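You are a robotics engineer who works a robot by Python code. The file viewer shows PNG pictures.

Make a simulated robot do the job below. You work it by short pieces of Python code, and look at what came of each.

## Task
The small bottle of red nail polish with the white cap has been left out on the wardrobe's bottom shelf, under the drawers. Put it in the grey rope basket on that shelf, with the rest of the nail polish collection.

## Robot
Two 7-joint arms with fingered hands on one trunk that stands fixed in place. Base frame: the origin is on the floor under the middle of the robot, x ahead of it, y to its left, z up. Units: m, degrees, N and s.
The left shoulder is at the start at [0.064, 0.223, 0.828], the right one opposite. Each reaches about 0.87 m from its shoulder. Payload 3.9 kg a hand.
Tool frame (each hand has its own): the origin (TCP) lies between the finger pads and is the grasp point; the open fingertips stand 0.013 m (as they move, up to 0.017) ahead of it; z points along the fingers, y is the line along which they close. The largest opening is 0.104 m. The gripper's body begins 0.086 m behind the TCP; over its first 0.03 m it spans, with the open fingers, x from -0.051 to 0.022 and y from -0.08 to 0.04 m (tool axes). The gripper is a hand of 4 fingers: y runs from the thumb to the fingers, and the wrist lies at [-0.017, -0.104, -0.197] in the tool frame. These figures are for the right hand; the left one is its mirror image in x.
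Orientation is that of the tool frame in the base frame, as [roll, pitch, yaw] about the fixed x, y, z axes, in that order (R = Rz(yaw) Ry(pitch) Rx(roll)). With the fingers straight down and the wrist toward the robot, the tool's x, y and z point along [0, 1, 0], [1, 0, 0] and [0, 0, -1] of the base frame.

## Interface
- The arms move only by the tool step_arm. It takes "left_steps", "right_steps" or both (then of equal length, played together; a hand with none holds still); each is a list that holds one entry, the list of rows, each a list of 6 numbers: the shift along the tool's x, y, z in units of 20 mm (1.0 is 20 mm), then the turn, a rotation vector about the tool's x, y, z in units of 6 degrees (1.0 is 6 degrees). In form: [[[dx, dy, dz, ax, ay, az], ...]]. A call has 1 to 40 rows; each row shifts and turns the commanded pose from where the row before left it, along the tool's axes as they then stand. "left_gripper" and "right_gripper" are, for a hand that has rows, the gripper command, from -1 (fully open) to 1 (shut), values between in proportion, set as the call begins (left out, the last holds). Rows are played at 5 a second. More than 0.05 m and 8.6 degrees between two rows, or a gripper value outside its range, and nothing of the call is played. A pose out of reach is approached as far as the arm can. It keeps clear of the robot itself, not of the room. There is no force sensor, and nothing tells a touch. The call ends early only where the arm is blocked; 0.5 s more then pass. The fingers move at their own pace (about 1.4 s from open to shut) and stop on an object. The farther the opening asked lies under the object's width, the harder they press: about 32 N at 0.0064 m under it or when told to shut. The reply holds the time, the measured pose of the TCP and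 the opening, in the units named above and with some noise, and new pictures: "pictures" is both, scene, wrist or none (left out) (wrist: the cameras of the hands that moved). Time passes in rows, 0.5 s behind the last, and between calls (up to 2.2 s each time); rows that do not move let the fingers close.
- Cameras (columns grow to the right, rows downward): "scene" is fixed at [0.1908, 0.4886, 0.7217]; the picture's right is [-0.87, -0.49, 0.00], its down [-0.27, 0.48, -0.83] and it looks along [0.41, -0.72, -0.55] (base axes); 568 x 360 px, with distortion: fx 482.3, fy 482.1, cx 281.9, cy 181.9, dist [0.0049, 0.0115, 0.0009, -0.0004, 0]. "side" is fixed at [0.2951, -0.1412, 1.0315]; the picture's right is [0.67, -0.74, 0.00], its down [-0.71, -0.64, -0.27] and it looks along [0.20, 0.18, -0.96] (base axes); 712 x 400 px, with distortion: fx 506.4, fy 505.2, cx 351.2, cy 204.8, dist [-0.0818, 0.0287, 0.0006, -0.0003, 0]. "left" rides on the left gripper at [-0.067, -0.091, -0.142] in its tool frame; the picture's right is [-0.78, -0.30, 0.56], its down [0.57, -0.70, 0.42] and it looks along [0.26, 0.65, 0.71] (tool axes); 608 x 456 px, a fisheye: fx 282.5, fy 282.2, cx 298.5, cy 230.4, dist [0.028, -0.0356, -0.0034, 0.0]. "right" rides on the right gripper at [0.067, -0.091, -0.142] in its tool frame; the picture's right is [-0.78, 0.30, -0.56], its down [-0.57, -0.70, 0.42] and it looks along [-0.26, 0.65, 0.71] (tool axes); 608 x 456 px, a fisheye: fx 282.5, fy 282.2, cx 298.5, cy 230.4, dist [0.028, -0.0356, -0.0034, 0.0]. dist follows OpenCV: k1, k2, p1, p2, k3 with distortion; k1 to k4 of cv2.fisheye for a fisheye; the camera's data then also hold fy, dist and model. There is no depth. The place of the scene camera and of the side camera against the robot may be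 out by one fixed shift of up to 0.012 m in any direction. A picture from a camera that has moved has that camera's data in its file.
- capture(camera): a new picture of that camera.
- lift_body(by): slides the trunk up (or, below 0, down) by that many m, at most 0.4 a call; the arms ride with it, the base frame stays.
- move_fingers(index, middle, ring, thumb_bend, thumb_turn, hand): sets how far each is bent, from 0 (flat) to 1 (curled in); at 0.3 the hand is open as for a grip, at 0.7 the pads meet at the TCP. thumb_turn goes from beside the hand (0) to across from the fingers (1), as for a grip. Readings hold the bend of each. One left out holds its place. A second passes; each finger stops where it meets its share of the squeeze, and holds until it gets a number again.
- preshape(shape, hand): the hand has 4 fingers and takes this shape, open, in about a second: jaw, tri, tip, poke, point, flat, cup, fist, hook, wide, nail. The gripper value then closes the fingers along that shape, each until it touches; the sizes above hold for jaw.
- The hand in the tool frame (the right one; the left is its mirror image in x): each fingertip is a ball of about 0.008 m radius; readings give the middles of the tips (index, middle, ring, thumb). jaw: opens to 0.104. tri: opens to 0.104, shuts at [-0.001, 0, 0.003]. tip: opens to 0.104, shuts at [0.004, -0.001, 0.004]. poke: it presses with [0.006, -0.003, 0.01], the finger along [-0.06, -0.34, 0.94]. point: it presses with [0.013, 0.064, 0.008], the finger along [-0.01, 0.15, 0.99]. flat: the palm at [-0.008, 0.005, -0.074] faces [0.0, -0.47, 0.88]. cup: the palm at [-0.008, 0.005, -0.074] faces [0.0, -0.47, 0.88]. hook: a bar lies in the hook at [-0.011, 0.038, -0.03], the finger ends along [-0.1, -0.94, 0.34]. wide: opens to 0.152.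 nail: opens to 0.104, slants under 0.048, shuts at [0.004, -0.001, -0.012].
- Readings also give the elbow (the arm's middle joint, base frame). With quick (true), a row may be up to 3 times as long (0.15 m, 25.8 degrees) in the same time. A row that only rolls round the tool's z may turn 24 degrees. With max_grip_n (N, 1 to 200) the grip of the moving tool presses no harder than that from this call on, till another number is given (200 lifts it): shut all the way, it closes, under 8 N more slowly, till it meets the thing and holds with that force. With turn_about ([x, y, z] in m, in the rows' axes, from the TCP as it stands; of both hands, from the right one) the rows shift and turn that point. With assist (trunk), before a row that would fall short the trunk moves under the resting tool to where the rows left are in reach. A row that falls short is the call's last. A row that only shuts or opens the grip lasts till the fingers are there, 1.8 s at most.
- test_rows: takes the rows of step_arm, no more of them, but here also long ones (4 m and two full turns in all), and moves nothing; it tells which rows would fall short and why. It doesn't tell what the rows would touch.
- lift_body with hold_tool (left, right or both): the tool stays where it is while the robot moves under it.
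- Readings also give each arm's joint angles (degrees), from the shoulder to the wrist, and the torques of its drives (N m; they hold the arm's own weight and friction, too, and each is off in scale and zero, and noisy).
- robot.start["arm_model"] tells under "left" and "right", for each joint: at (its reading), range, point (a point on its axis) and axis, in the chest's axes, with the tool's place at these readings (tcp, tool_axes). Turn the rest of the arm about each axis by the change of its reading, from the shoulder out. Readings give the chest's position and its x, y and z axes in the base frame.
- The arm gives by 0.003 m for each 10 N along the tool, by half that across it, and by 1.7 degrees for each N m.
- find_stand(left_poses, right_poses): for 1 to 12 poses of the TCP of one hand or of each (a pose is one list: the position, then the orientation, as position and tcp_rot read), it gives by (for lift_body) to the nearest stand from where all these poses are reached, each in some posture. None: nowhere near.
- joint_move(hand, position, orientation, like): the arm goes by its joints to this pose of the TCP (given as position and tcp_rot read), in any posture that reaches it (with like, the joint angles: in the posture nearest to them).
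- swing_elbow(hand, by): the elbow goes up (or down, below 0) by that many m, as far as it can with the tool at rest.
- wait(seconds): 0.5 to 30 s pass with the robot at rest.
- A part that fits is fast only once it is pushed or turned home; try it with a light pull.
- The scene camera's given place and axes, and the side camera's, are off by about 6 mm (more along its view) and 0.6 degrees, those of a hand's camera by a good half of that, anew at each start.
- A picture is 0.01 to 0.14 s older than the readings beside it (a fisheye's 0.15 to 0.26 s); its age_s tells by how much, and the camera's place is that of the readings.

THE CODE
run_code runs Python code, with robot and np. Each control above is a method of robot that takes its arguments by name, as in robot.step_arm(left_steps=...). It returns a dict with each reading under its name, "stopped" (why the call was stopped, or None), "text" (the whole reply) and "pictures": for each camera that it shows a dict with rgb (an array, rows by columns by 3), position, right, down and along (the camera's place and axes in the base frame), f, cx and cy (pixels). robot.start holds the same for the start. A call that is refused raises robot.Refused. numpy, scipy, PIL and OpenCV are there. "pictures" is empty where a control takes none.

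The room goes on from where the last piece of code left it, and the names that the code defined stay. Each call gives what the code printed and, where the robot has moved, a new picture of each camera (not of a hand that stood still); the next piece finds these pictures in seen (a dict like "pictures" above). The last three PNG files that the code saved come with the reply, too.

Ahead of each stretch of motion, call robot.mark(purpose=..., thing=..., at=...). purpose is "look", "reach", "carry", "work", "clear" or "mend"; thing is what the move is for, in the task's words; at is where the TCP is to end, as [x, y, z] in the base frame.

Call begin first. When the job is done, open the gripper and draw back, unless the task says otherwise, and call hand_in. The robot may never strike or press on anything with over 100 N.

Request:
begin()

```text
The code runs in /workdir/runs/start0.
time: 0.0
left_position: [0.4088, 0.1557, 0.5185]
left_tcp_rot: [179.9, 0.0, 90.1]
left_finger_gap: 0.1037
left_shape: jaw
left_bend: [0.3, 0.3, 0.3, 0.3, 0.98]
left_fingertips: [[-0.0118, 0.0591, 0.0027], [0.0108, 0.0606, 0.0041], [0.0358, 0.0599, -0.0004], [0.0, -0.0598, 0.0007]]
left_joint angles: [-15.7, 7.8, -29.2, 139.7, -15.2, -88.5, 21.2]
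left_joint torques: [3.78, -0.78, -0.14, 7.21, -0.88, 0.72, 0.13]
left_elbow: [0.0162, 0.2461, 0.5415]
right_position: [0.3932, -0.2651, 0.4446]
right_tcp_rot: [-179.9, 0.0, 90.0]
right_finger_gap: 0.1037
right_shape: jaw
right_bend: [0.3, 0.3, 0.3, 0.3, 0.98]
right_fingertips: [[0.0122, 0.059, 0.0028], [-0.0107, 0.0605, 0.0038], [-0.0352, 0.0586, 0.0], [-0.0008, -0.0602, 0.001]]
right_joint angles: [-27.6, 39.7, -16.8, 137.1, 6.3, -63.4, 34.8]
right_joint torques: [1.34, 2.59, 4.06, 9.12, -1.63, 0.79, 0.08]
right_elbow: [-0.0422, -0.3954, 0.6157]
trunk travel left (down, up): [-0.28, 0.66]
chest position: [-0.0003, -0.0001, 0.8271]
chest axes: [[1.0, 0.0, 0.0], [0.0, 1.0, 0.0001], [0.0, -0.0001, 1.0]]
at 0 s; pictures: scene, right, left, side
```

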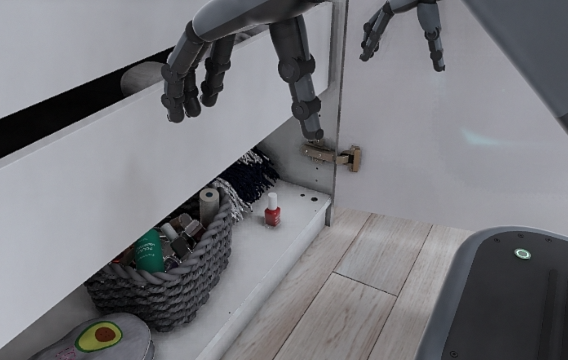

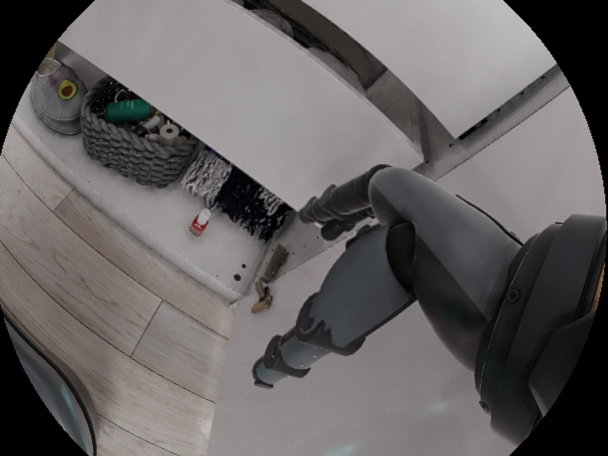

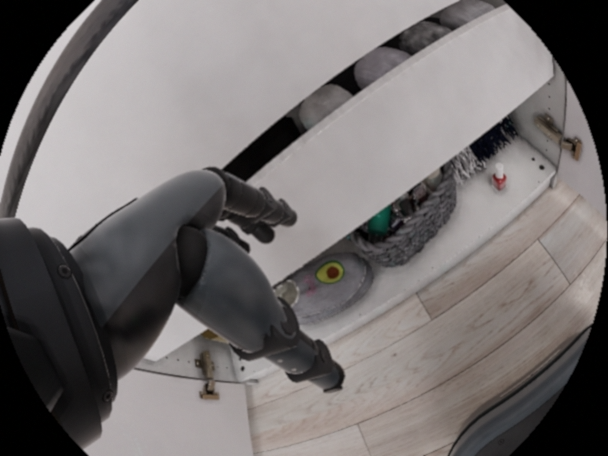

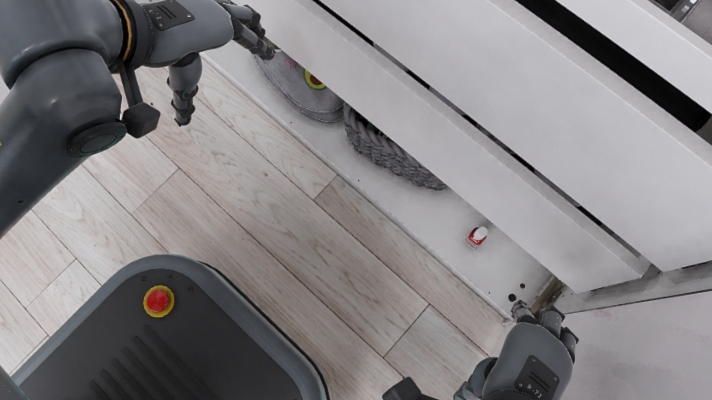

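```python
import numpy as np, cv2, json
from PIL import Image
S=robot.start
print([k for k in S.keys()])
for k,p in S['pictures'].items():
    print(k,{a:(b if a!='rgb' else b.shape) for a,b in p.items()})
print(S['arm_model'])
def up(p,box,sc,name,grid=True):
    im=np.array(p['rgb'] if isinstance(p,dict) else p).astype(np.uint8)
    x0,y0,x1,y1=box
    c=cv2.resize(im[y0:y1,x0:x1],None,fx=sc,fy=sc,interpolation=cv2.INTER_CUBIC)
    c=np.ascontiguousarray((255*(c/255.)**0.75).astype(np.uint8))
    if grid:
        st=20 if sc<6 else 10
        for x in range((x0//st+1)*st,x1,st):
            X=int((x-x0+0.5)*sc); cv2.line(c,(X,0),(X,8),(255,255,0),1); cv2.putText(c,str(x),(X-12,20),0,0.4,(255,255,0),1)
        for y in range((y0//st+1)*st,y1,st):
            Y=int((y-y0+0.5)*sc); cv2.line(c,(0,Y),(8,Y),(255,255,0),1); cv2.putText(c,str(y),(10,Y+4),0,0.4,(255,255,0),1)
    Image.fromarray(c).save(name)
P0=S['pictures']
up(P0['scene'],(60,120,380,360),4,'a.png')
up(P0['right'],(20,50,320,330),4,'b.png')
up(P0['side'],(250,40,600,340),4,'c.png')
```

```text
['stopped', 'text', 'time', 'left_position', 'left_tcp_rot', 'left_finger_gap', 'left_shape', 'left_bend', 'left_fingertips', 'left_joint angles', 'left_joint torques', 'left_elbow', 'right_position', 'right_tcp_rot', 'right_finger_gap', 'right_shape', 'right_bend', 'right_fingertips', 'right_joint angles', 'right_joint torques', 'right_elbow', 'trunk travel left (down, up)', 'chest position', 'chest axes', 'pictures', 'arm_model']
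scene {'position': array([0.1908, 0.4886, 0.7217]), 'right': array([-0.871 , -0.4912,  0.    ]), 'down': array([-0.2724,  0.4829, -0.8322]), 'along': array([ 0.4088, -0.7249, -0.5544]), 'f': 482.3, 'cx': 281.9, 'cy': 181.9, 'fy': 482.1, 'dist': array([ 0.0049,  0.0115,  0.0009, -0.0004,  0.    ]), 'model': 'radial', 'age_s': 0.04, 'rgb': (360, 568, 3)}
right {'position': array([ 0.3027, -0.1991,  0.5874]), 'right': array([ 0.2967, -0.7761,  0.5565]), 'down': array([-0.7001, -0.5732, -0.4259]), 'along': array([ 0.6495, -0.2632, -0.7134]), 'f': 282.5, 'cx': 298.5, 'cy': 230.4, 'fy': 282.2, 'dist': array([ 0.028 , -0.0356, -0.0034,  0.    ]), 'model': 'fisheye', 'age_s': 0.239, 'rgb': (456, 608, 3)}
left {'position': array([0.3186, 0.0894, 0.6604]), 'right': array([-0.2973, -0.7758, -0.5566]), 'down': array([-0.7011,  0.5731, -0.4243]), 'along': array([ 0.6481,  0.2641, -0.7142]), 'f': 282.5, 'cx': 298.5, 'cy': 230.4, 'fy': 282.2, 'dist': array([ 0.028 , -0.0356, -0.0034,  0.    ]), 'model': 'fisheye', 'age_s': 0.222, 'rgb': (456, 608, 3)}
side {'position': array([ 0.2951, -0.1412,  1.0315]), 'right': array([ 0.6696, -0.7427,  0.    ]), 'down': array([-0.7148, -0.6444, -0.2715]), 'along': array([ 0.2017,  0.1818, -0.9624]), 'f': 506.4, 'cx': 351.2, 'cy': 204.8, 'fy': 505.2, 'dist': array([-0.0818,  0.0287,  0.0006, -0.0003,  0.    ]), 'model': 'radial', 'age_s': 0.036, 'rgb': (400, 712, 3)}
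{'left': {'at': [-15.67, 7.78, -29.25, 139.74, -15.21, -88.46, 21.25], 'range': [[-66.0, 170.0], [-23.0, 147.0], [-147.0, 147.0], [2.0, 144.0], [-164.0, 164.0], [-115.0, 115.0], [-172.0, 172.0]], 'point': [[0.07, 0.1536, 0.0001], [0.0644, 0.2229, 0.0008], [0.0413, 0.2337, -0.0821], [0.013, 0.2465, -0.2844], [0.1104, 0.2, -0.2506], [0.3044, 0.1734, -0.1122], [0.3375, 0.1734, -0.1561]], 'axis': [[0.0, -0.9554, -0.2955], [0.9628, 0.0798, -0.258], [0.2665, -0.1245, 0.9558], [-0.4319, -0.9019, 0.0029], [-0.7602, 0.3623, -0.5393], [-0.2895, -0.932, -0.218], [-0.6018, 0.0001, 0.7986]], 'slides': [False, False, False, False, False, False, False], 'tcp': [0.4089, 0.1566, -0.3087], 'tool_axes': [[0.0001, 1.0, -0.0001], [1.0, -0.0001, 0.0], [0.0, -0.0001, -1.0]]}, 'right': {'at': [-27.59, 39.7, -16.77, 137.12, 6.33, -63.42, 34.75], 'range': [[-66.0, 170.0], [-23.0, 147.0], [-147.0, 147.0], [2.0, 144.0], [-164.0, 164.0], [-115.0, 115.0], [-172.0, 172.0]], 'point': [[0.07, -0.1535, 0.0001], [0.0604, -0.2223, 0.0023], [0.0233, -0.275, -0.0557], [-0.0395, -0.3952, -0.2089], [0.0626, -0.3499, -0.2262], [0.289, -0.2823, -0.1855], [0.3221, -0.2823, -0.2294]], 'axis': [[0.0, -0.9553, 0.2956], [-0.8863, 0.1369, 0.4424], [-0.4278, -0.6077, -0.6691], [0.4255, -0.7885, 0.4441], [0.8562, 0.5097, 0.0848], [0.4552, -0.8216, 0.3431], [0.6018, -0.0001, -0.7987]], 'slides': [False, False, False, False, False, False, False], 'tcp': [0.3935, -0.2655, -0.382], 'tool_axes': [[0.0001, 1.0, 0.0], [1.0, -0.0001, 0.0], [0.0, 0.0, -1.0]]}}
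at 0 s; pictures: a.png, b.png, c.png
```

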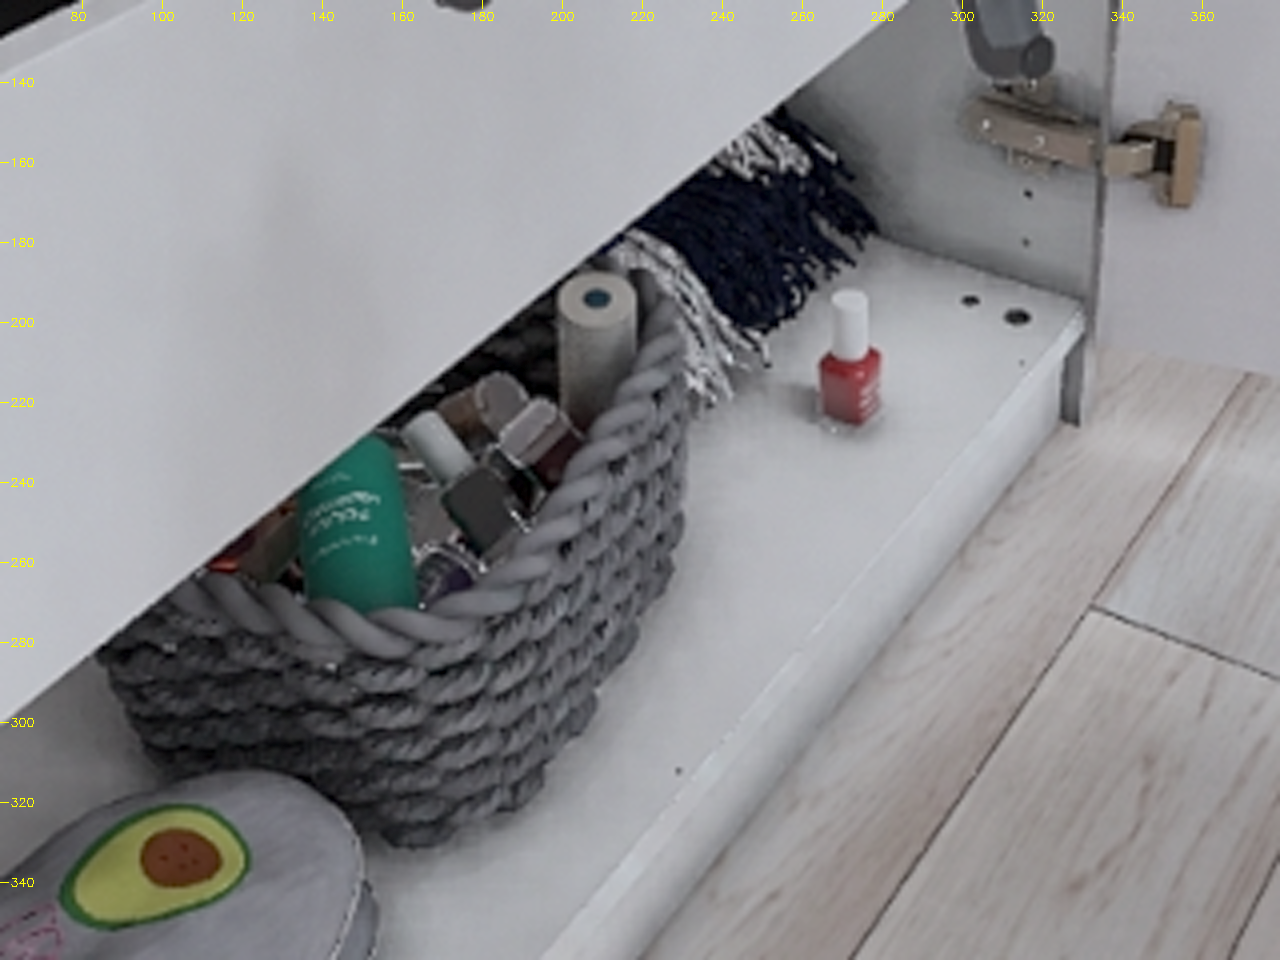

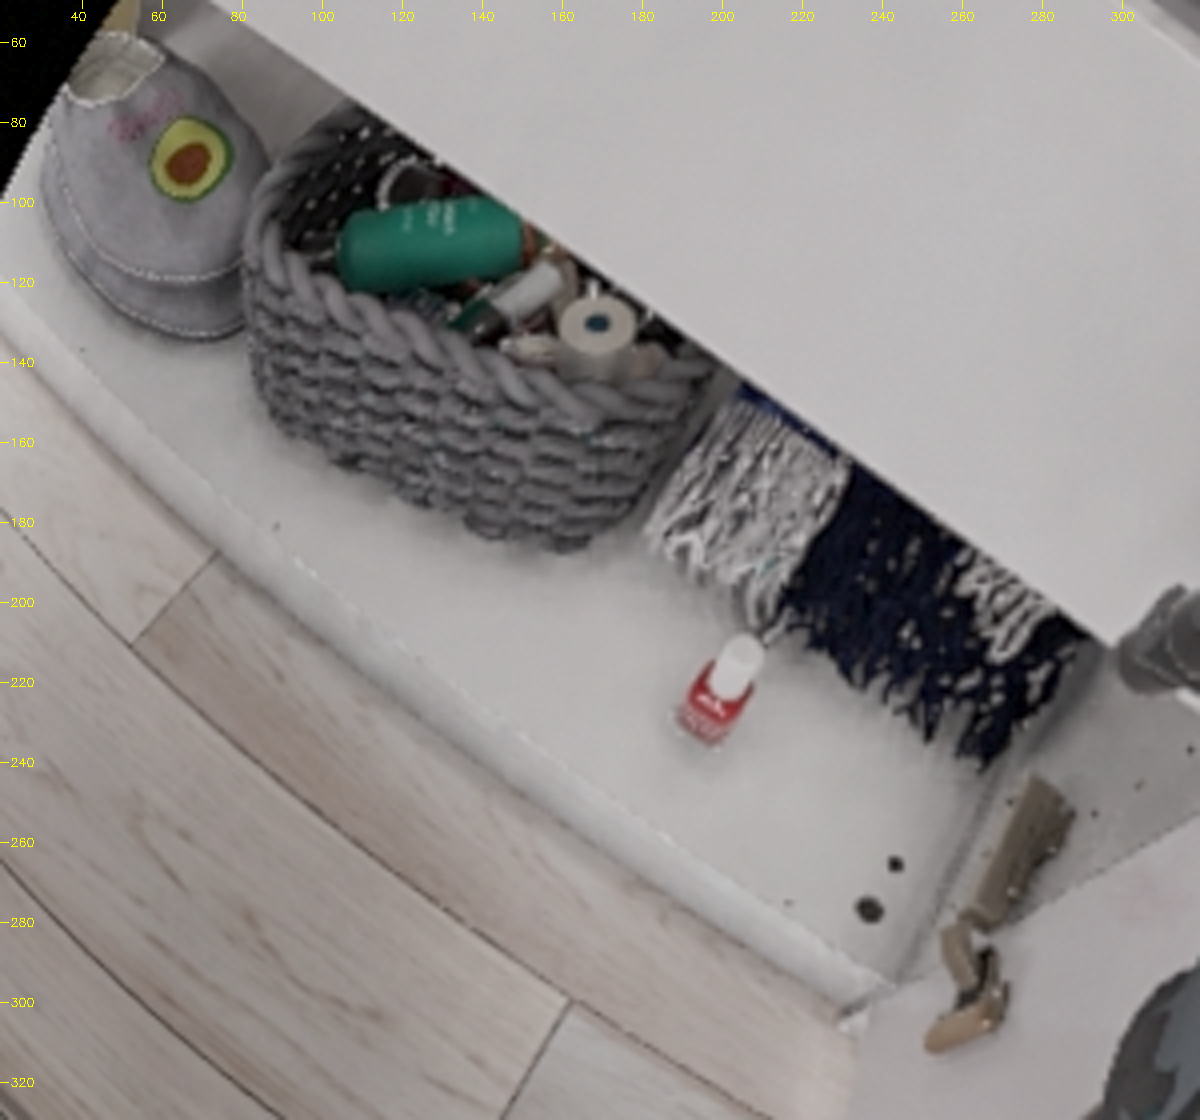

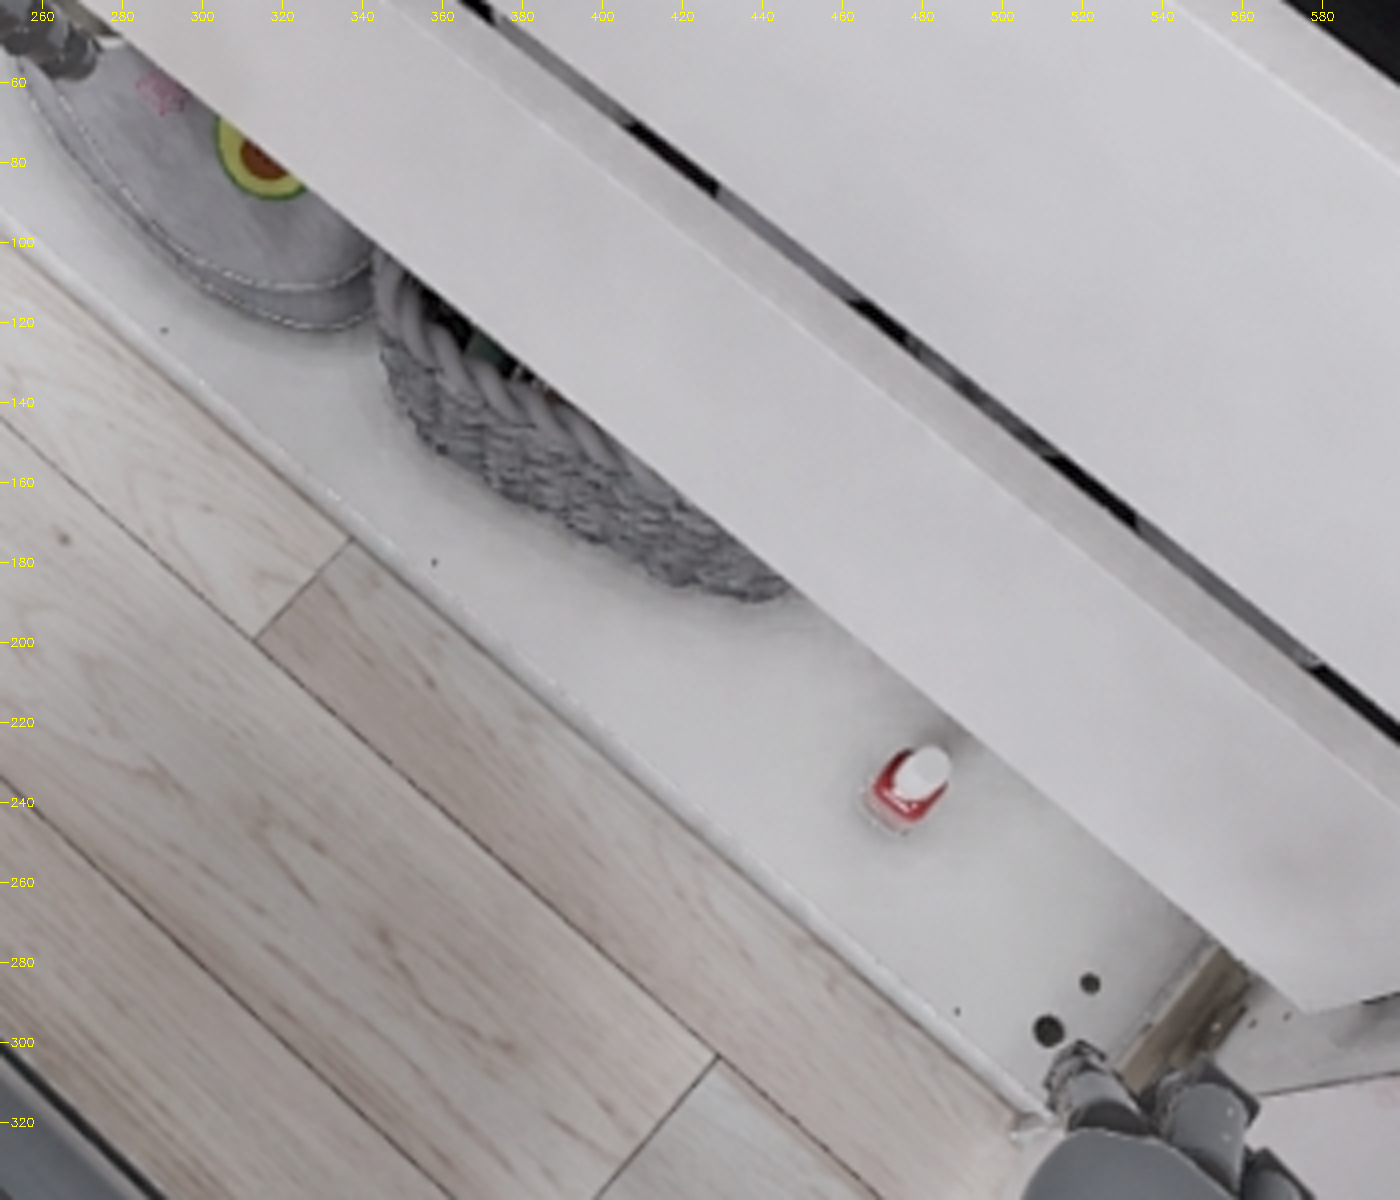

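```python
up(P0['left'],(330,90,600,290),5,'a.png')
up(P0['scene'],(240,170,345,245),12,'b.png')
up(P0['right'],(170,195,270,310),10,'c.png')
```

```text
at 0 s; pictures: a.png, b.png, c.png
```

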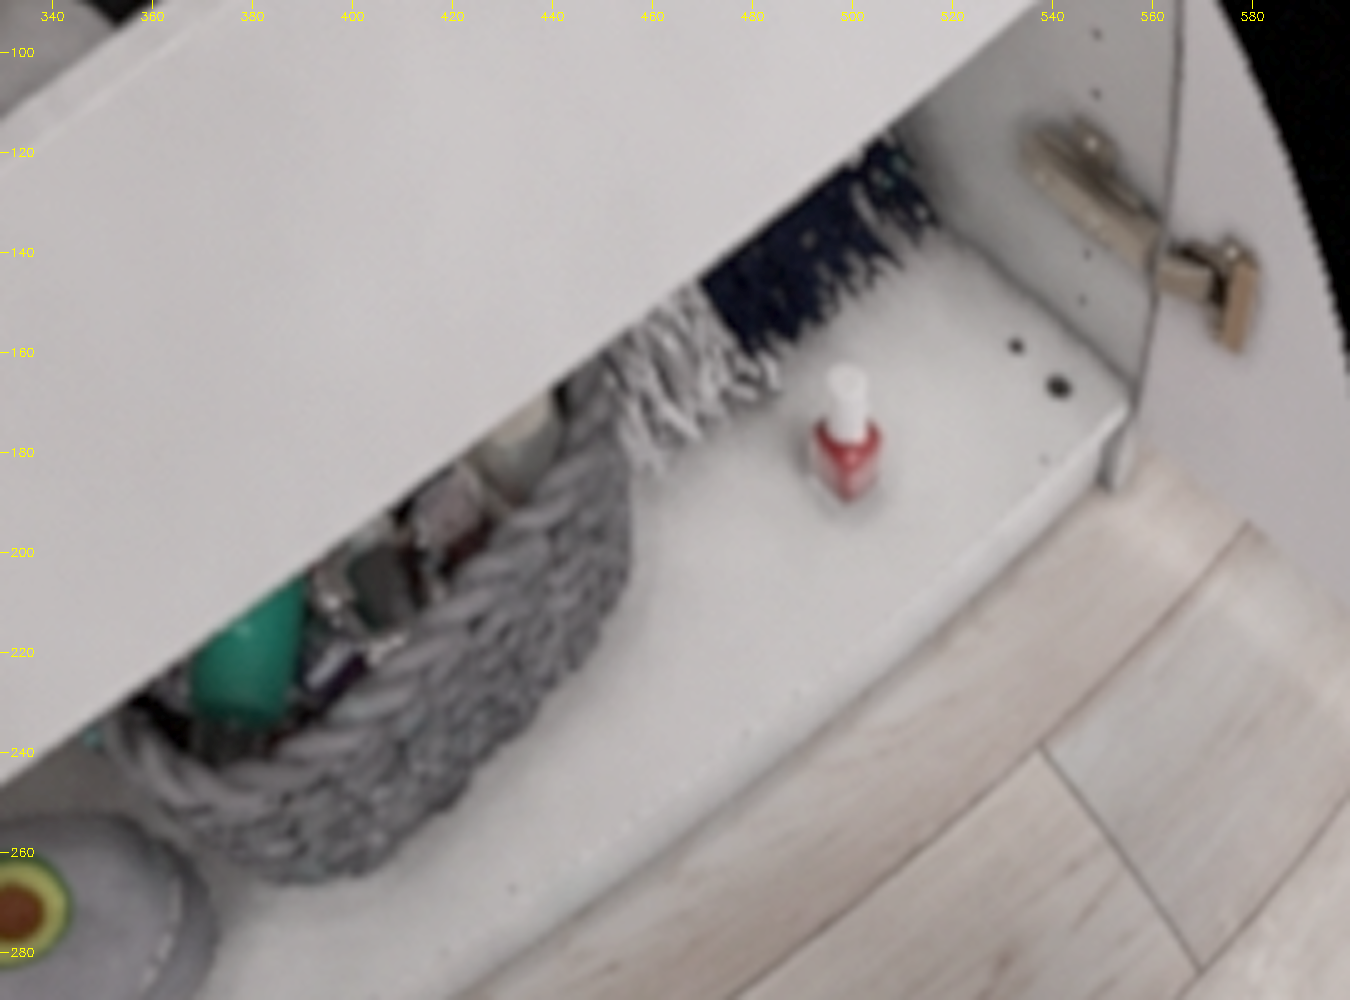

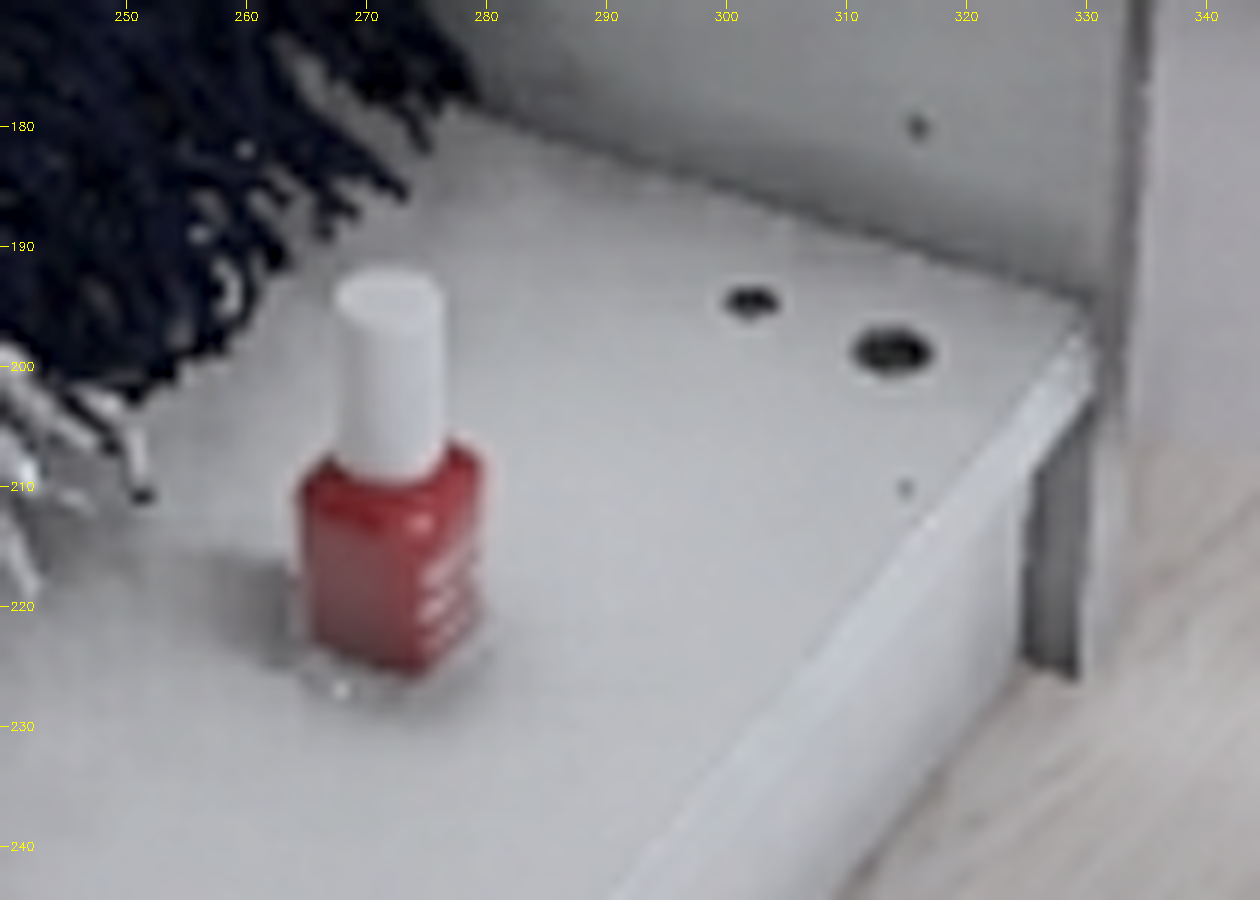

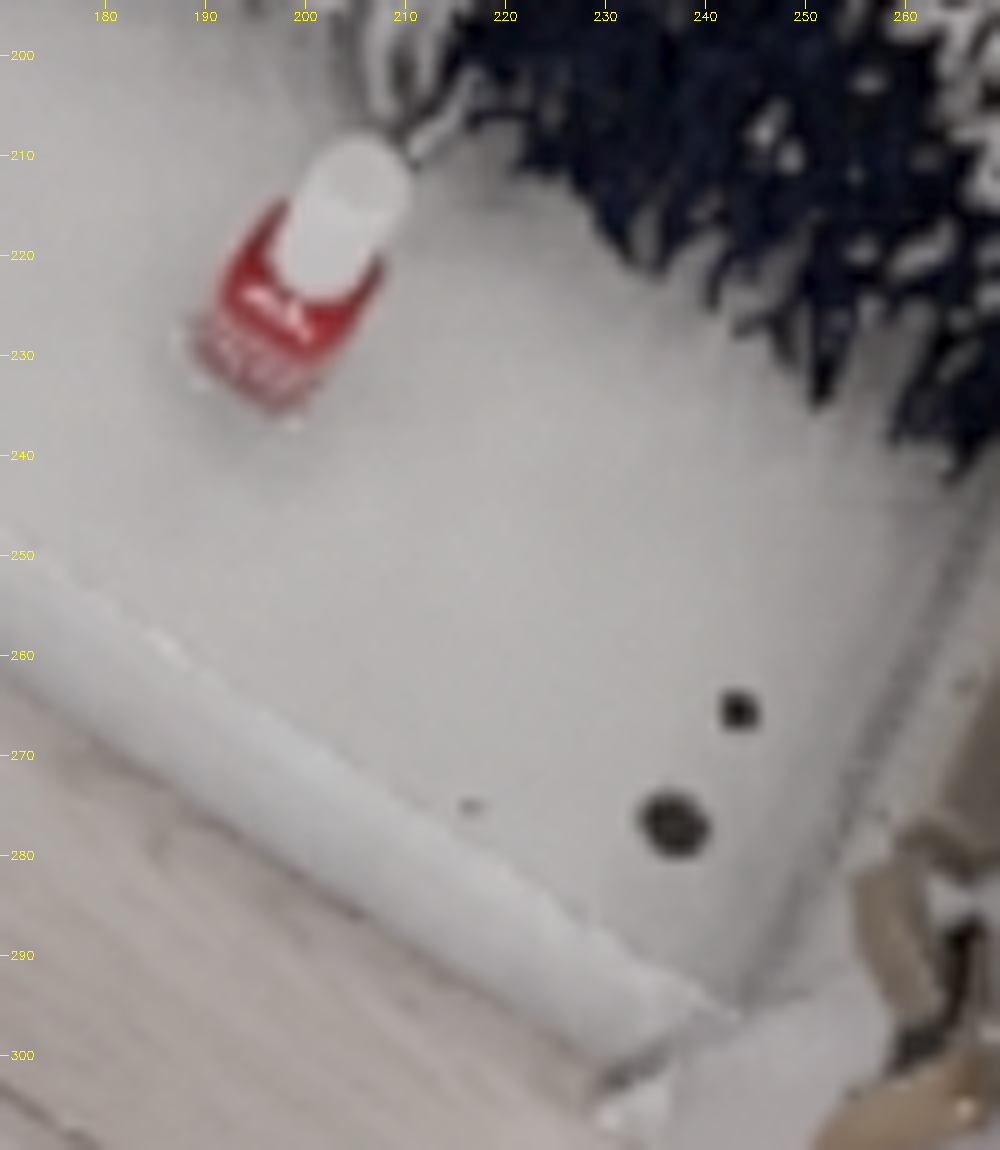

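```python
from scipy.spatial.transform import Rotation as Rot
from scipy.optimize import least_squares
def camR(p): return np.array([p['right'],p['down'],p['along']])
def proj(p,X):
    X=np.atleast_2d(np.array(X,float)); c=(X-p['position'])@camR(p).T
    d=p['dist']
    if p['model']=='fisheye':
        r=np.hypot(c[:,0],c[:,1]); th=np.arctan2(r,c[:,2]); td=th*(1+d[0]*th**2+d[1]*th**4+d[2]*th**6+d[3]*th**8)
        x=td*c[:,0]/np.maximum(r,1e-9); y=td*c[:,1]/np.maximum(r,1e-9)
    else:
        a=c[:,0]/c[:,2]; b=c[:,1]/c[:,2]; r2=a*a+b*b; k=1+d[0]*r2+d[1]*r2**2+d[4]*r2**3
        x=a*k+2*d[2]*a*b+d[3]*(r2+2*a*a); y=b*k+d[2]*(r2+2*b*b)+2*d[3]*a*b
    return np.c_[p['f']*x+p['cx'],p['fy']*y+p['cy']]
def ray(p,uv):
    d=p['dist']; x=(uv[0]-p['cx'])/p['f']; y=(uv[1]-p['cy'])/p['fy']
    if p['model']=='fisheye':
        td=np.hypot(x,y); th=td
        for i in range(50): th=td/(1+d[0]*th**2+d[1]*th**4+d[2]*th**6+d[3]*th**8)
        v=np.array([np.sin(th)*x/td,np.sin(th)*y/td,np.cos(th)])
    else:
        q=cv2.undistortPoints(np.array([[[x,y]]]),np.eye(3),np.array(d))[0,0]; v=np.array([q[0],q[1],1])
    v=camR(p).T@v; return v/np.linalg.norm(v)
def tri(obs):
    A=np.zeros((3,3)); b=np.zeros(3)
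    for p,uv in obs:
        v=ray(p,uv); M=np.eye(3)-np.outer(v,v); A+=M; b+=M@p['position']
    X=np.linalg.solve(A,b); return X,[np.round(proj(p,X)[0]-uv,1) for p,uv in obs]
def onplane(p,uv,ax,val):
    v=ray(p,uv); t=(val-p['position'][ax])/v[ax]; return p['position']+t*v
LM={'big':dict(scene=(313.8,198.8),right=(236.9,277.0),left=(541.3,166.8),side=(511.6,297.0)),
'small':dict(scene=(302.1,194.6),right=(243.4,265.5),left=(532.8,158.7),side=(522,285.3)),
'dot1':dict(scene=(315,210.2),right=(216.5,275.2),left=(538.6,181.5),side=(488.8,292.2)),
'dot2':dict(scene=(229,312.2),right=(88.3,181),left=(432,267.2),side=(358,180)),
'T1':dict(scene=(332.5,271),right=(162.3,299.5),left=(537.8,238.5),side=(428.8,303.2)),
'cap':dict(scene=(272,194.3),right=(205.7,212.7),left=(499,165.5),side=(482,230.8)),
'roll':dict(scene=(208.6,194),right=(168.7,130.3)),
'pit':dict(scene=(104.6,334),right=(66.5,90),left=(332,272)),
'T2':dict(right=(52.5,210.5),side=(313,199)),
'dcorner':dict(right=(298,211),side=(576,292.5)),
}
np.set_printoptions(precision=4,suppress=True,linewidth=150)
for k,o in LM.items():
    print(k,*tri([(P0[c],uv) for c,uv in o.items()]))
up(P0['scene'],(0,0,568,360),2.5,'a.png')
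up(P0['right'],(200,0,608,260),3.5,'b.png')
up(P0['left'],(100,0,608,456),2.5,'c.png')
```

```text
big [ 0.5554 -0.3005  0.0946] [array([-0.3,  1.8]), array([ 0.2, -0.3]), array([ 0.6, -2.8]), array([-1.9,  0.2])]
small [ 0.5855 -0.3016  0.0946] [array([-0.4,  1.9]), array([ 0.3, -0.2]), array([ 0.6, -2.8]), array([-2.1,  0.1])]
dot1 [ 0.5338 -0.2631  0.0954] [array([-0.2,  1.9]), array([ 0. , -0.4]), array([ 0.6, -3.1]), array([-1.9,  0.2])]
dot2 [0.5342 0.0577 0.0948] [array([0.1, 2.5]), array([-0.4, -2.3]), array([ 0.7, -2.4]), array([-0.5,  1.9])]
T1 [ 0.4587 -0.1998  0.0082] [array([-0.2,  1.4]), array([-0.7, -0.6]), array([ 0.7, -2.5]), array([-1. ,  0.8])]
cap [ 0.5906 -0.1797  0.1678] [array([-0.2,  2.4]), array([ 0.4, -1.5]), array([ 0.6, -3. ]), array([-1.8,  1.3])]
roll [ 0.634  -0.0444  0.2384] [array([1.6, 1.8]), array([ 1.5, -2. ])]
pit [0.6098 0.2314 0.1808] [array([1.8, 3.7]), array([ 0.1, -2. ]), array([ 1., -2.])]
T2 [ 0.4697  0.1288 -0.0236] [array([ 0.3, -0.2]), array([-0.3,  0.1])]
dcorner [ 0.552  -0.3005  0.3453] [array([14.5,  9. ]), array([-13., -11.])]
at 0 s; pictures: a.png, b.png, c.png
```

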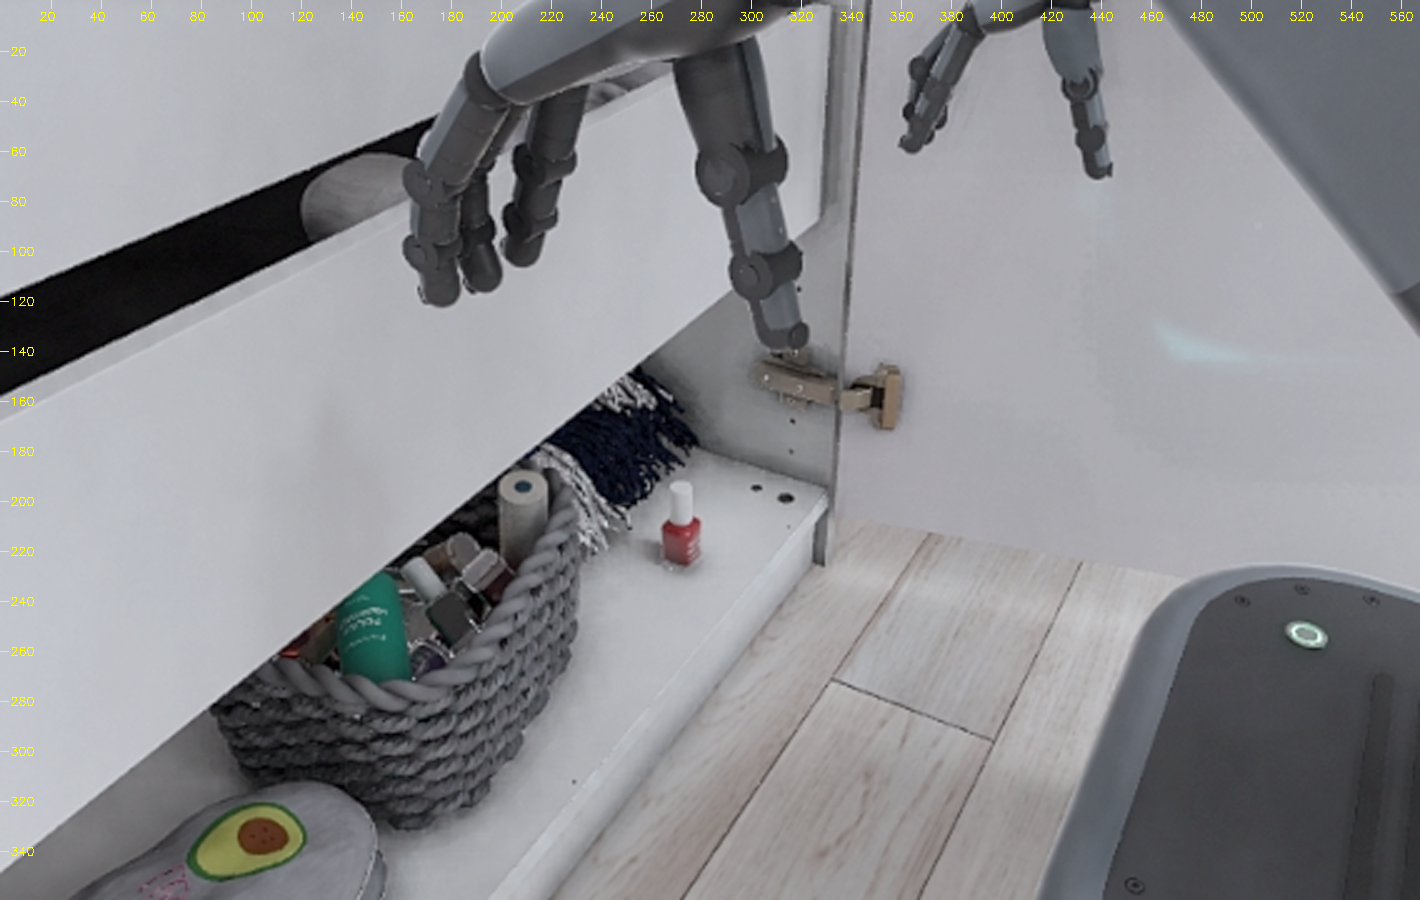

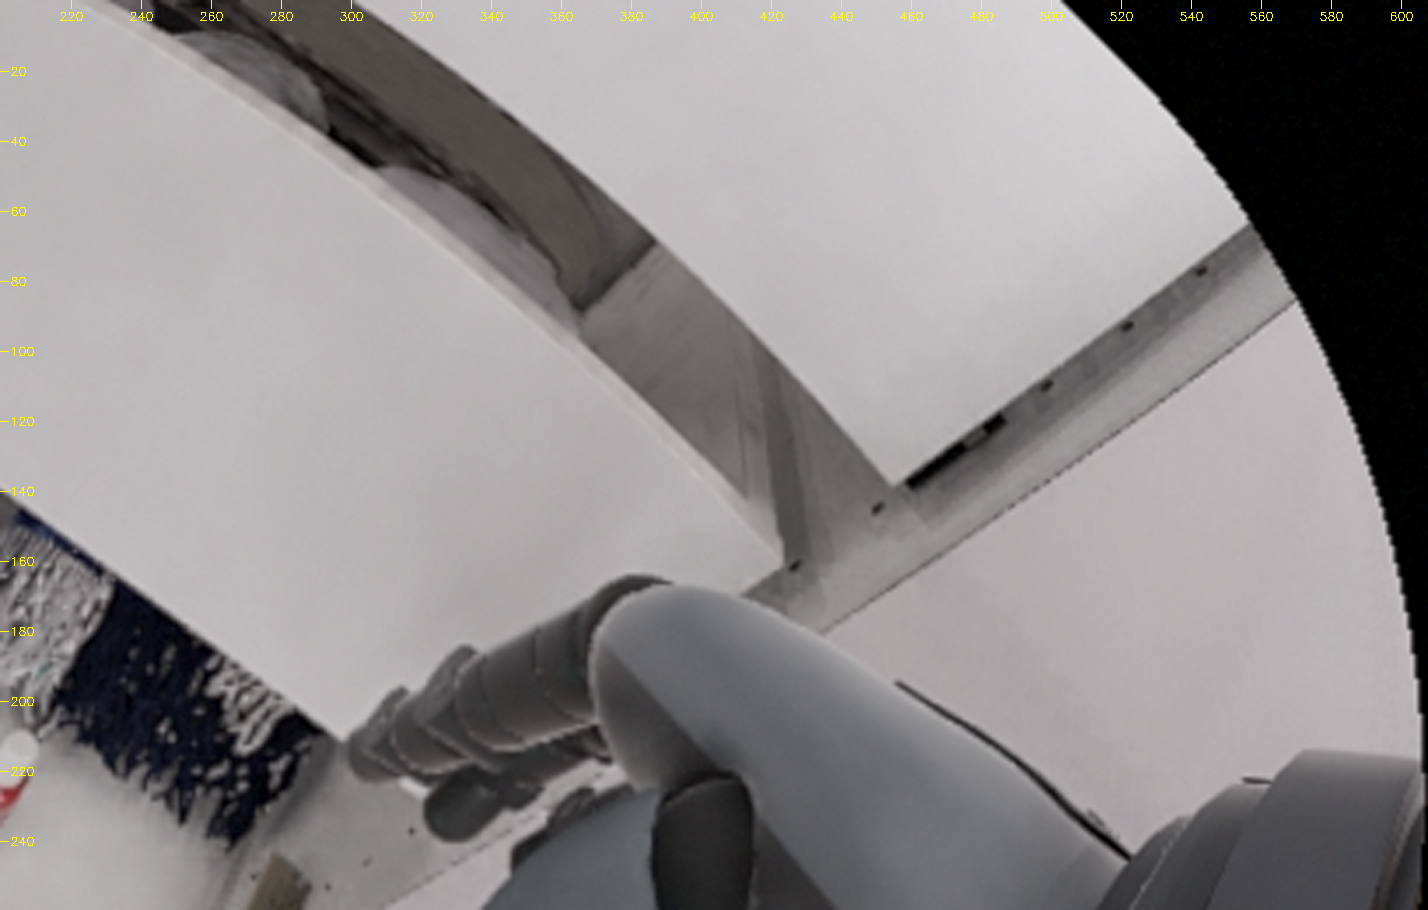

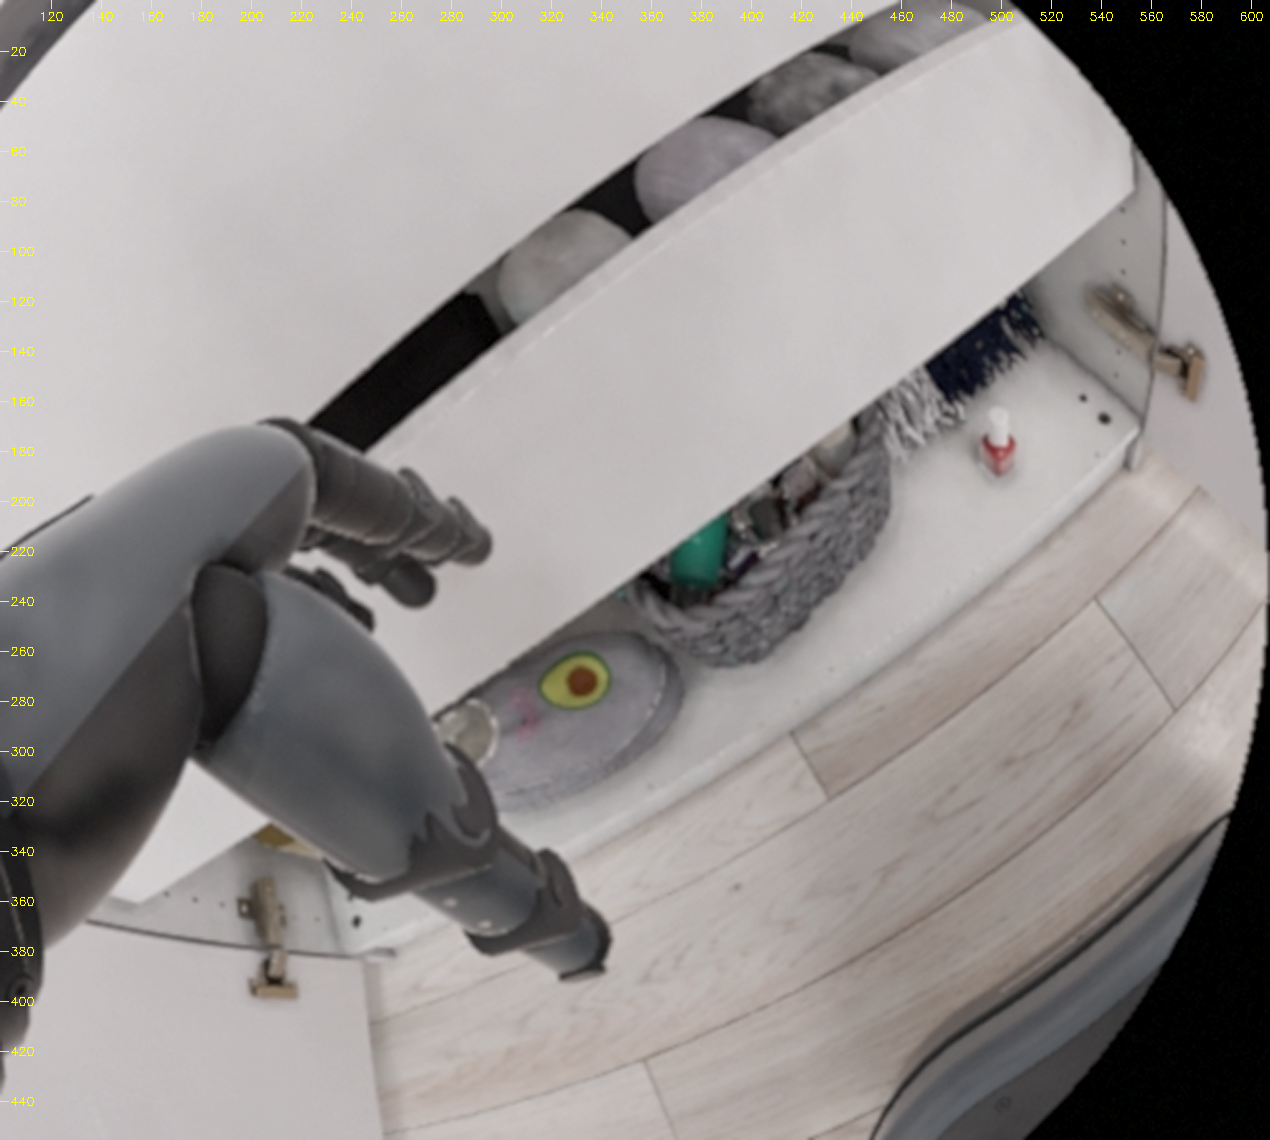

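```python
LM['T2']['left']=(431,319.5)
LM['T3']=dict(scene=(396.5,295.5),left=(569.5,284),side=(385,356))
LM['dcorner']=dict(scene=(327.5,87),left=(553,75),side=(576,292.5))
LM['dtop']=dict(right=(423.5,161),side=(642,277))
del LM['dtop']
cams=['scene','side','right','left']
def adj(p,d):
    q=dict(p); R=Rot.from_rotvec(d[3:]).as_matrix()
    q['position']=p['position']+d[:3]
    for a in('right','down','along'): q[a]=R@p[a]
    return q
names=list(LM)
X0=np.array([tri([(P0[c],uv) for c,uv in LM[k].items()])[0] for k in names])
def res(v):
    D=v[:24].reshape(4,6); X=v[24:].reshape(-1,3); r=[]
    C={c:adj(P0[c],D[i]) for i,c in enumerate(cams)}
    for k,x in zip(names,X):
        for c,uv in LM[k].items(): r+=list((proj(C[c],x)[0]-uv)/0.5)
        if k[0]=='T': r.append(x[2]/0.001)
    for i,c in enumerate(cams):
        s=(0.007,0.006) if i<2 else (0.002,0.005)
        r+=list(D[i,:3]/s[0])+list(D[i,3:]/s[1])
    return np.array(r)
sol=least_squares(res,np.r_[np.zeros(24),X0.ravel()],loss='soft_l1')
D=sol.x[:24].reshape(4,6); print(D)
C={c:adj(P0[c],D[i]) for i,c in enumerate(cams)}
XL=dict(zip(names,sol.x[24:].reshape(-1,3)))
for k in names: print(k,*tri([(C[c],uv) for c,uv in LM[k].items()]))
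# drawer lower edge
ed={'scene':[(0,348),(60,300),(150,229),(240,157),(285,121)],'right':[(80,51),(130,88),(200,141),(298,211)],'side':[(280,42),(343,99),(446,184),(552,273)],'left':[(300,266),(350,232),(450,159),(535,91)]}
for xx in (0.55,0.56,0.57,0.58):
    print(xx)
    for c in ed: print('  ',c,[tuple(np.round(onplane(C[c],uv,0,xx)[1:],3)) for uv in ed[c]])
```

```text
[[ 0.0014  0.0014 -0.009   0.0014  0.0021  0.0023]
 [ 0.0009  0.0016 -0.0085  0.0001  0.0018  0.0031]
 [-0.0007  0.0002  0.0027  0.0057  0.0006 -0.0029]
 [ 0.0005 -0.0005 -0.0002 -0.0017 -0.0041  0.0006]]
big [ 0.5579 -0.3001  0.0871] [array([ 0.1, -0.1]), array([0. , 0.1]), array([0. , 0.1]), array([ 0.1, -0.2])]
small [ 0.5881 -0.3011  0.0874] [array([-0.1, -0.1]), array([0. , 0.3]), array([0.2, 0. ]), array([-0. , -0.4])]
dot1 [ 0.5362 -0.2625  0.088 ] [array([0.2, 0.1]), array([0.1, 0.2]), array([-0. , -0.2]), array([-0.1, -0.3])]
dot2 [0.5352 0.0604 0.0903] [array([0.1, 0. ]), array([ 0. , -0.3]), array([-0. ,  0.2]), array([0.3, 0.2])]
T1 [ 0.4603 -0.1986  0.0007] [array([ 0.1, -0.2]), array([ 0. , -0.1]), array([-0.2,  0.2]), array([0.2, 0.2])]
cap [ 0.5929 -0.1783  0.1617] [array([-0.,  0.]), array([-0. , -0.2]), array([-0.,  0.]), array([0.1, 0.3])]
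roll [ 0.6374 -0.0399  0.2318] [array([0.1, 0. ]), array([ 0. , -0.1])]
pit [0.6114 0.2349 0.1784] [array([-0. , -0.1]), array([-0., -0.]), array([0., 0.])]
T2 [ 0.4633  0.1224 -0.0008] [array([-0.2,  0.1]), array([0. , 0.1]), array([-0.1, -0.2])]
dcorner [ 0.5485 -0.318   0.346 ] [array([-0.1,  0. ]), array([ 0.1, -0. ]), array([-0., -0.])]
T3 [ 0.3234 -0.2    -0.0018] [array([-0.2,  0.3]), array([ 0.1, -0.9]), array([-0.8,  0.4])]
0.55
   scene [(np.float64(0.372), np.float64(0.346)), (np.float64(0.307), np.float64(0.346)), (np.float64(0.178), np.float64(0.345)), (np.float64(-0.016), np.float64(0.345)), (np.float64(-0.153), np.float64(0.345))]
   right [(np.float64(0.121), np.float64(0.351)), (np.float64(-0.003), np.float64(0.347)), (np.float64(-0.127), np.float64(0.342)), (np.float64(-0.277), np.float64(0.345))]
   side [(np.float64(0.237), np.float64(0.362)), (np.float64(0.108), np.float64(0.343)), (np.float64(-0.089), np.float64(0.342)), (np.float64(-0.279), np.float64(0.34))]
   left [(np.float64(0.226), np.float64(0.343)), (np.float64(0.137), np.float64(0.342)), (np.float64(-0.038), np.float64(0.342)), (np.float64(-0.248), np.float64(0.343))]
0.56
   scene [(np.float64(0.368), np.float64(0.336)), (np.float64(0.302), np.float64(0.336)), (np.float64(0.169), np.float64(0.335)), (np.float64(-0.03), np.float64(0.334)), (np.float64(-0.171), np.float64(0.334))]
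   right [(np.float64(0.134), np.float64(0.341)), (np.float64(0.005), np.float64(0.337)), (np.float64(-0.124), np.float64(0.332)), (np.float64(-0.281), np.float64(0.336))]
   side [(np.float64(0.251), np.float64(0.336)), (np.float64(0.118), np.float64(0.316)), (np.float64(-0.088), np.float64(0.315)), (np.float64(-0.284), np.float64(0.313))]
   left [(np.float64(0.231), np.float64(0.33)), (np.float64(0.139), np.float64(0.328)), (np.float64(-0.044), np.float64(0.328)), (np.float64(-0.262), np.float64(0.329))]
0.57
   scene [(np.float64(0.365), np.float64(0.325)), (np.float64(0.297), np.float64(0.326)), (np.float64(0.16), np.float64(0.324)), (np.float64(-0.044), np.float64(0.324)), (np.float64(-0.189), np.float64(0.324))]
   right [(np.float64(0.147), np.float64(0.332)), (np.float64(0.013), np.float64(0.327)), (np.float64(-0.121), np.float64(0.322)), (np.float64(-0.284), np.float64(0.326))]
   side [(np.float64(0.266), np.float64(0.31)), (np.float64(0.128), np.float64(0.29)), (np.float64(-0.086), np.float64(0.289)), (np.float64(-0.29), np.float64(0.287))]
   left [(np.float64(0.237), np.float64(0.316)), (np.float64(0.141), np.float64(0.314)), (np.float64(-0.049), np.float64(0.314)), (np.float64(-0.277), np.float64(0.316))]
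0.58
   scene [(np.float64(0.362), np.float64(0.315)), (np.float64(0.292), np.float64(0.315)), (np.float64(0.151), np.float64(0.314)), (np.float64(-0.058), np.float64(0.314)), (np.float64(-0.206), np.float64(0.314))]
   right [(np.float64(0.159), np.float64(0.322)), (np.float64(0.02), np.float64(0.317)), (np.float64(-0.118), np.float64(0.312)), (np.float64(-0.287), np.float64(0.316))]
   side [(np.float64(0.281), np.float64(0.284)), (np.float64(0.138), np.float64(0.263)), (np.float64(-0.084), np.float64(0.262)), (np.float64(-0.295), np.float64(0.26))]
   left [(np.float64(0.243), np.float64(0.302)), (np.float64(0.143), np.float64(0.301)), (np.float64(-0.055), np.float64(0.301)), (np.float64(-0.291), np.float64(0.302))]
at 0 s; pictures: none, as the robot has not moved
```

```python
def ortho(p,z,xr=(0.5,0.8),yr=(-0.15,0.2),res=0.0006,g=0.6):
    xs=np.arange(xr[1],xr[0],-res); ys=np.arange(yr[1],yr[0],-res)
    Y,X=np.meshgrid(ys,xs); uv=proj(p,np.c_[X.ravel(),Y.ravel(),np.full(X.size,z)]).astype(np.float32)
    im=cv2.remap(np.array(p['rgb']).astype(np.uint8),uv[:,0].reshape(X.shape),uv[:,1].reshape(X.shape),cv2.INTER_CUBIC)
    im=np.ascontiguousarray((255*(im/255.)**g).astype(np.uint8))
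    for x in np.arange(np.ceil(xr[0]/0.05)*0.05,xr[1],0.05):
        r=int((xr[1]-x)/res); cv2.line(im,(0,r),(im.shape[1],r),(255,255,0),1); cv2.putText(im,'%.2f'%x,(2,r-3),0,0.4,(255,0,0),1)
    for y in np.arange(np.ceil(yr[0]/0.05)*0.05,yr[1],0.05):
        c=int((yr[1]-y)/res); cv2.line(im,(c,0),(c,im.shape[0]),(255,255,0),1); cv2.putText(im,'%.2f'%y,(c+2,12),0,0.4,(255,0,0),1)
    return im
for z,n in((0.21,'a.png'),(0.19,'b.png')):
    Image.fromarray(np.vstack([np.hstack([ortho(C['scene'],z),ortho(C['right'],z)]),np.hstack([ortho(C['left'],z),ortho(C['side'],z)])])).save(n)
up(P0['scene'],(80,170,240,300),8,'c.png')
```

```text
at 0 s; pictures: a.png, b.png, c.png
```

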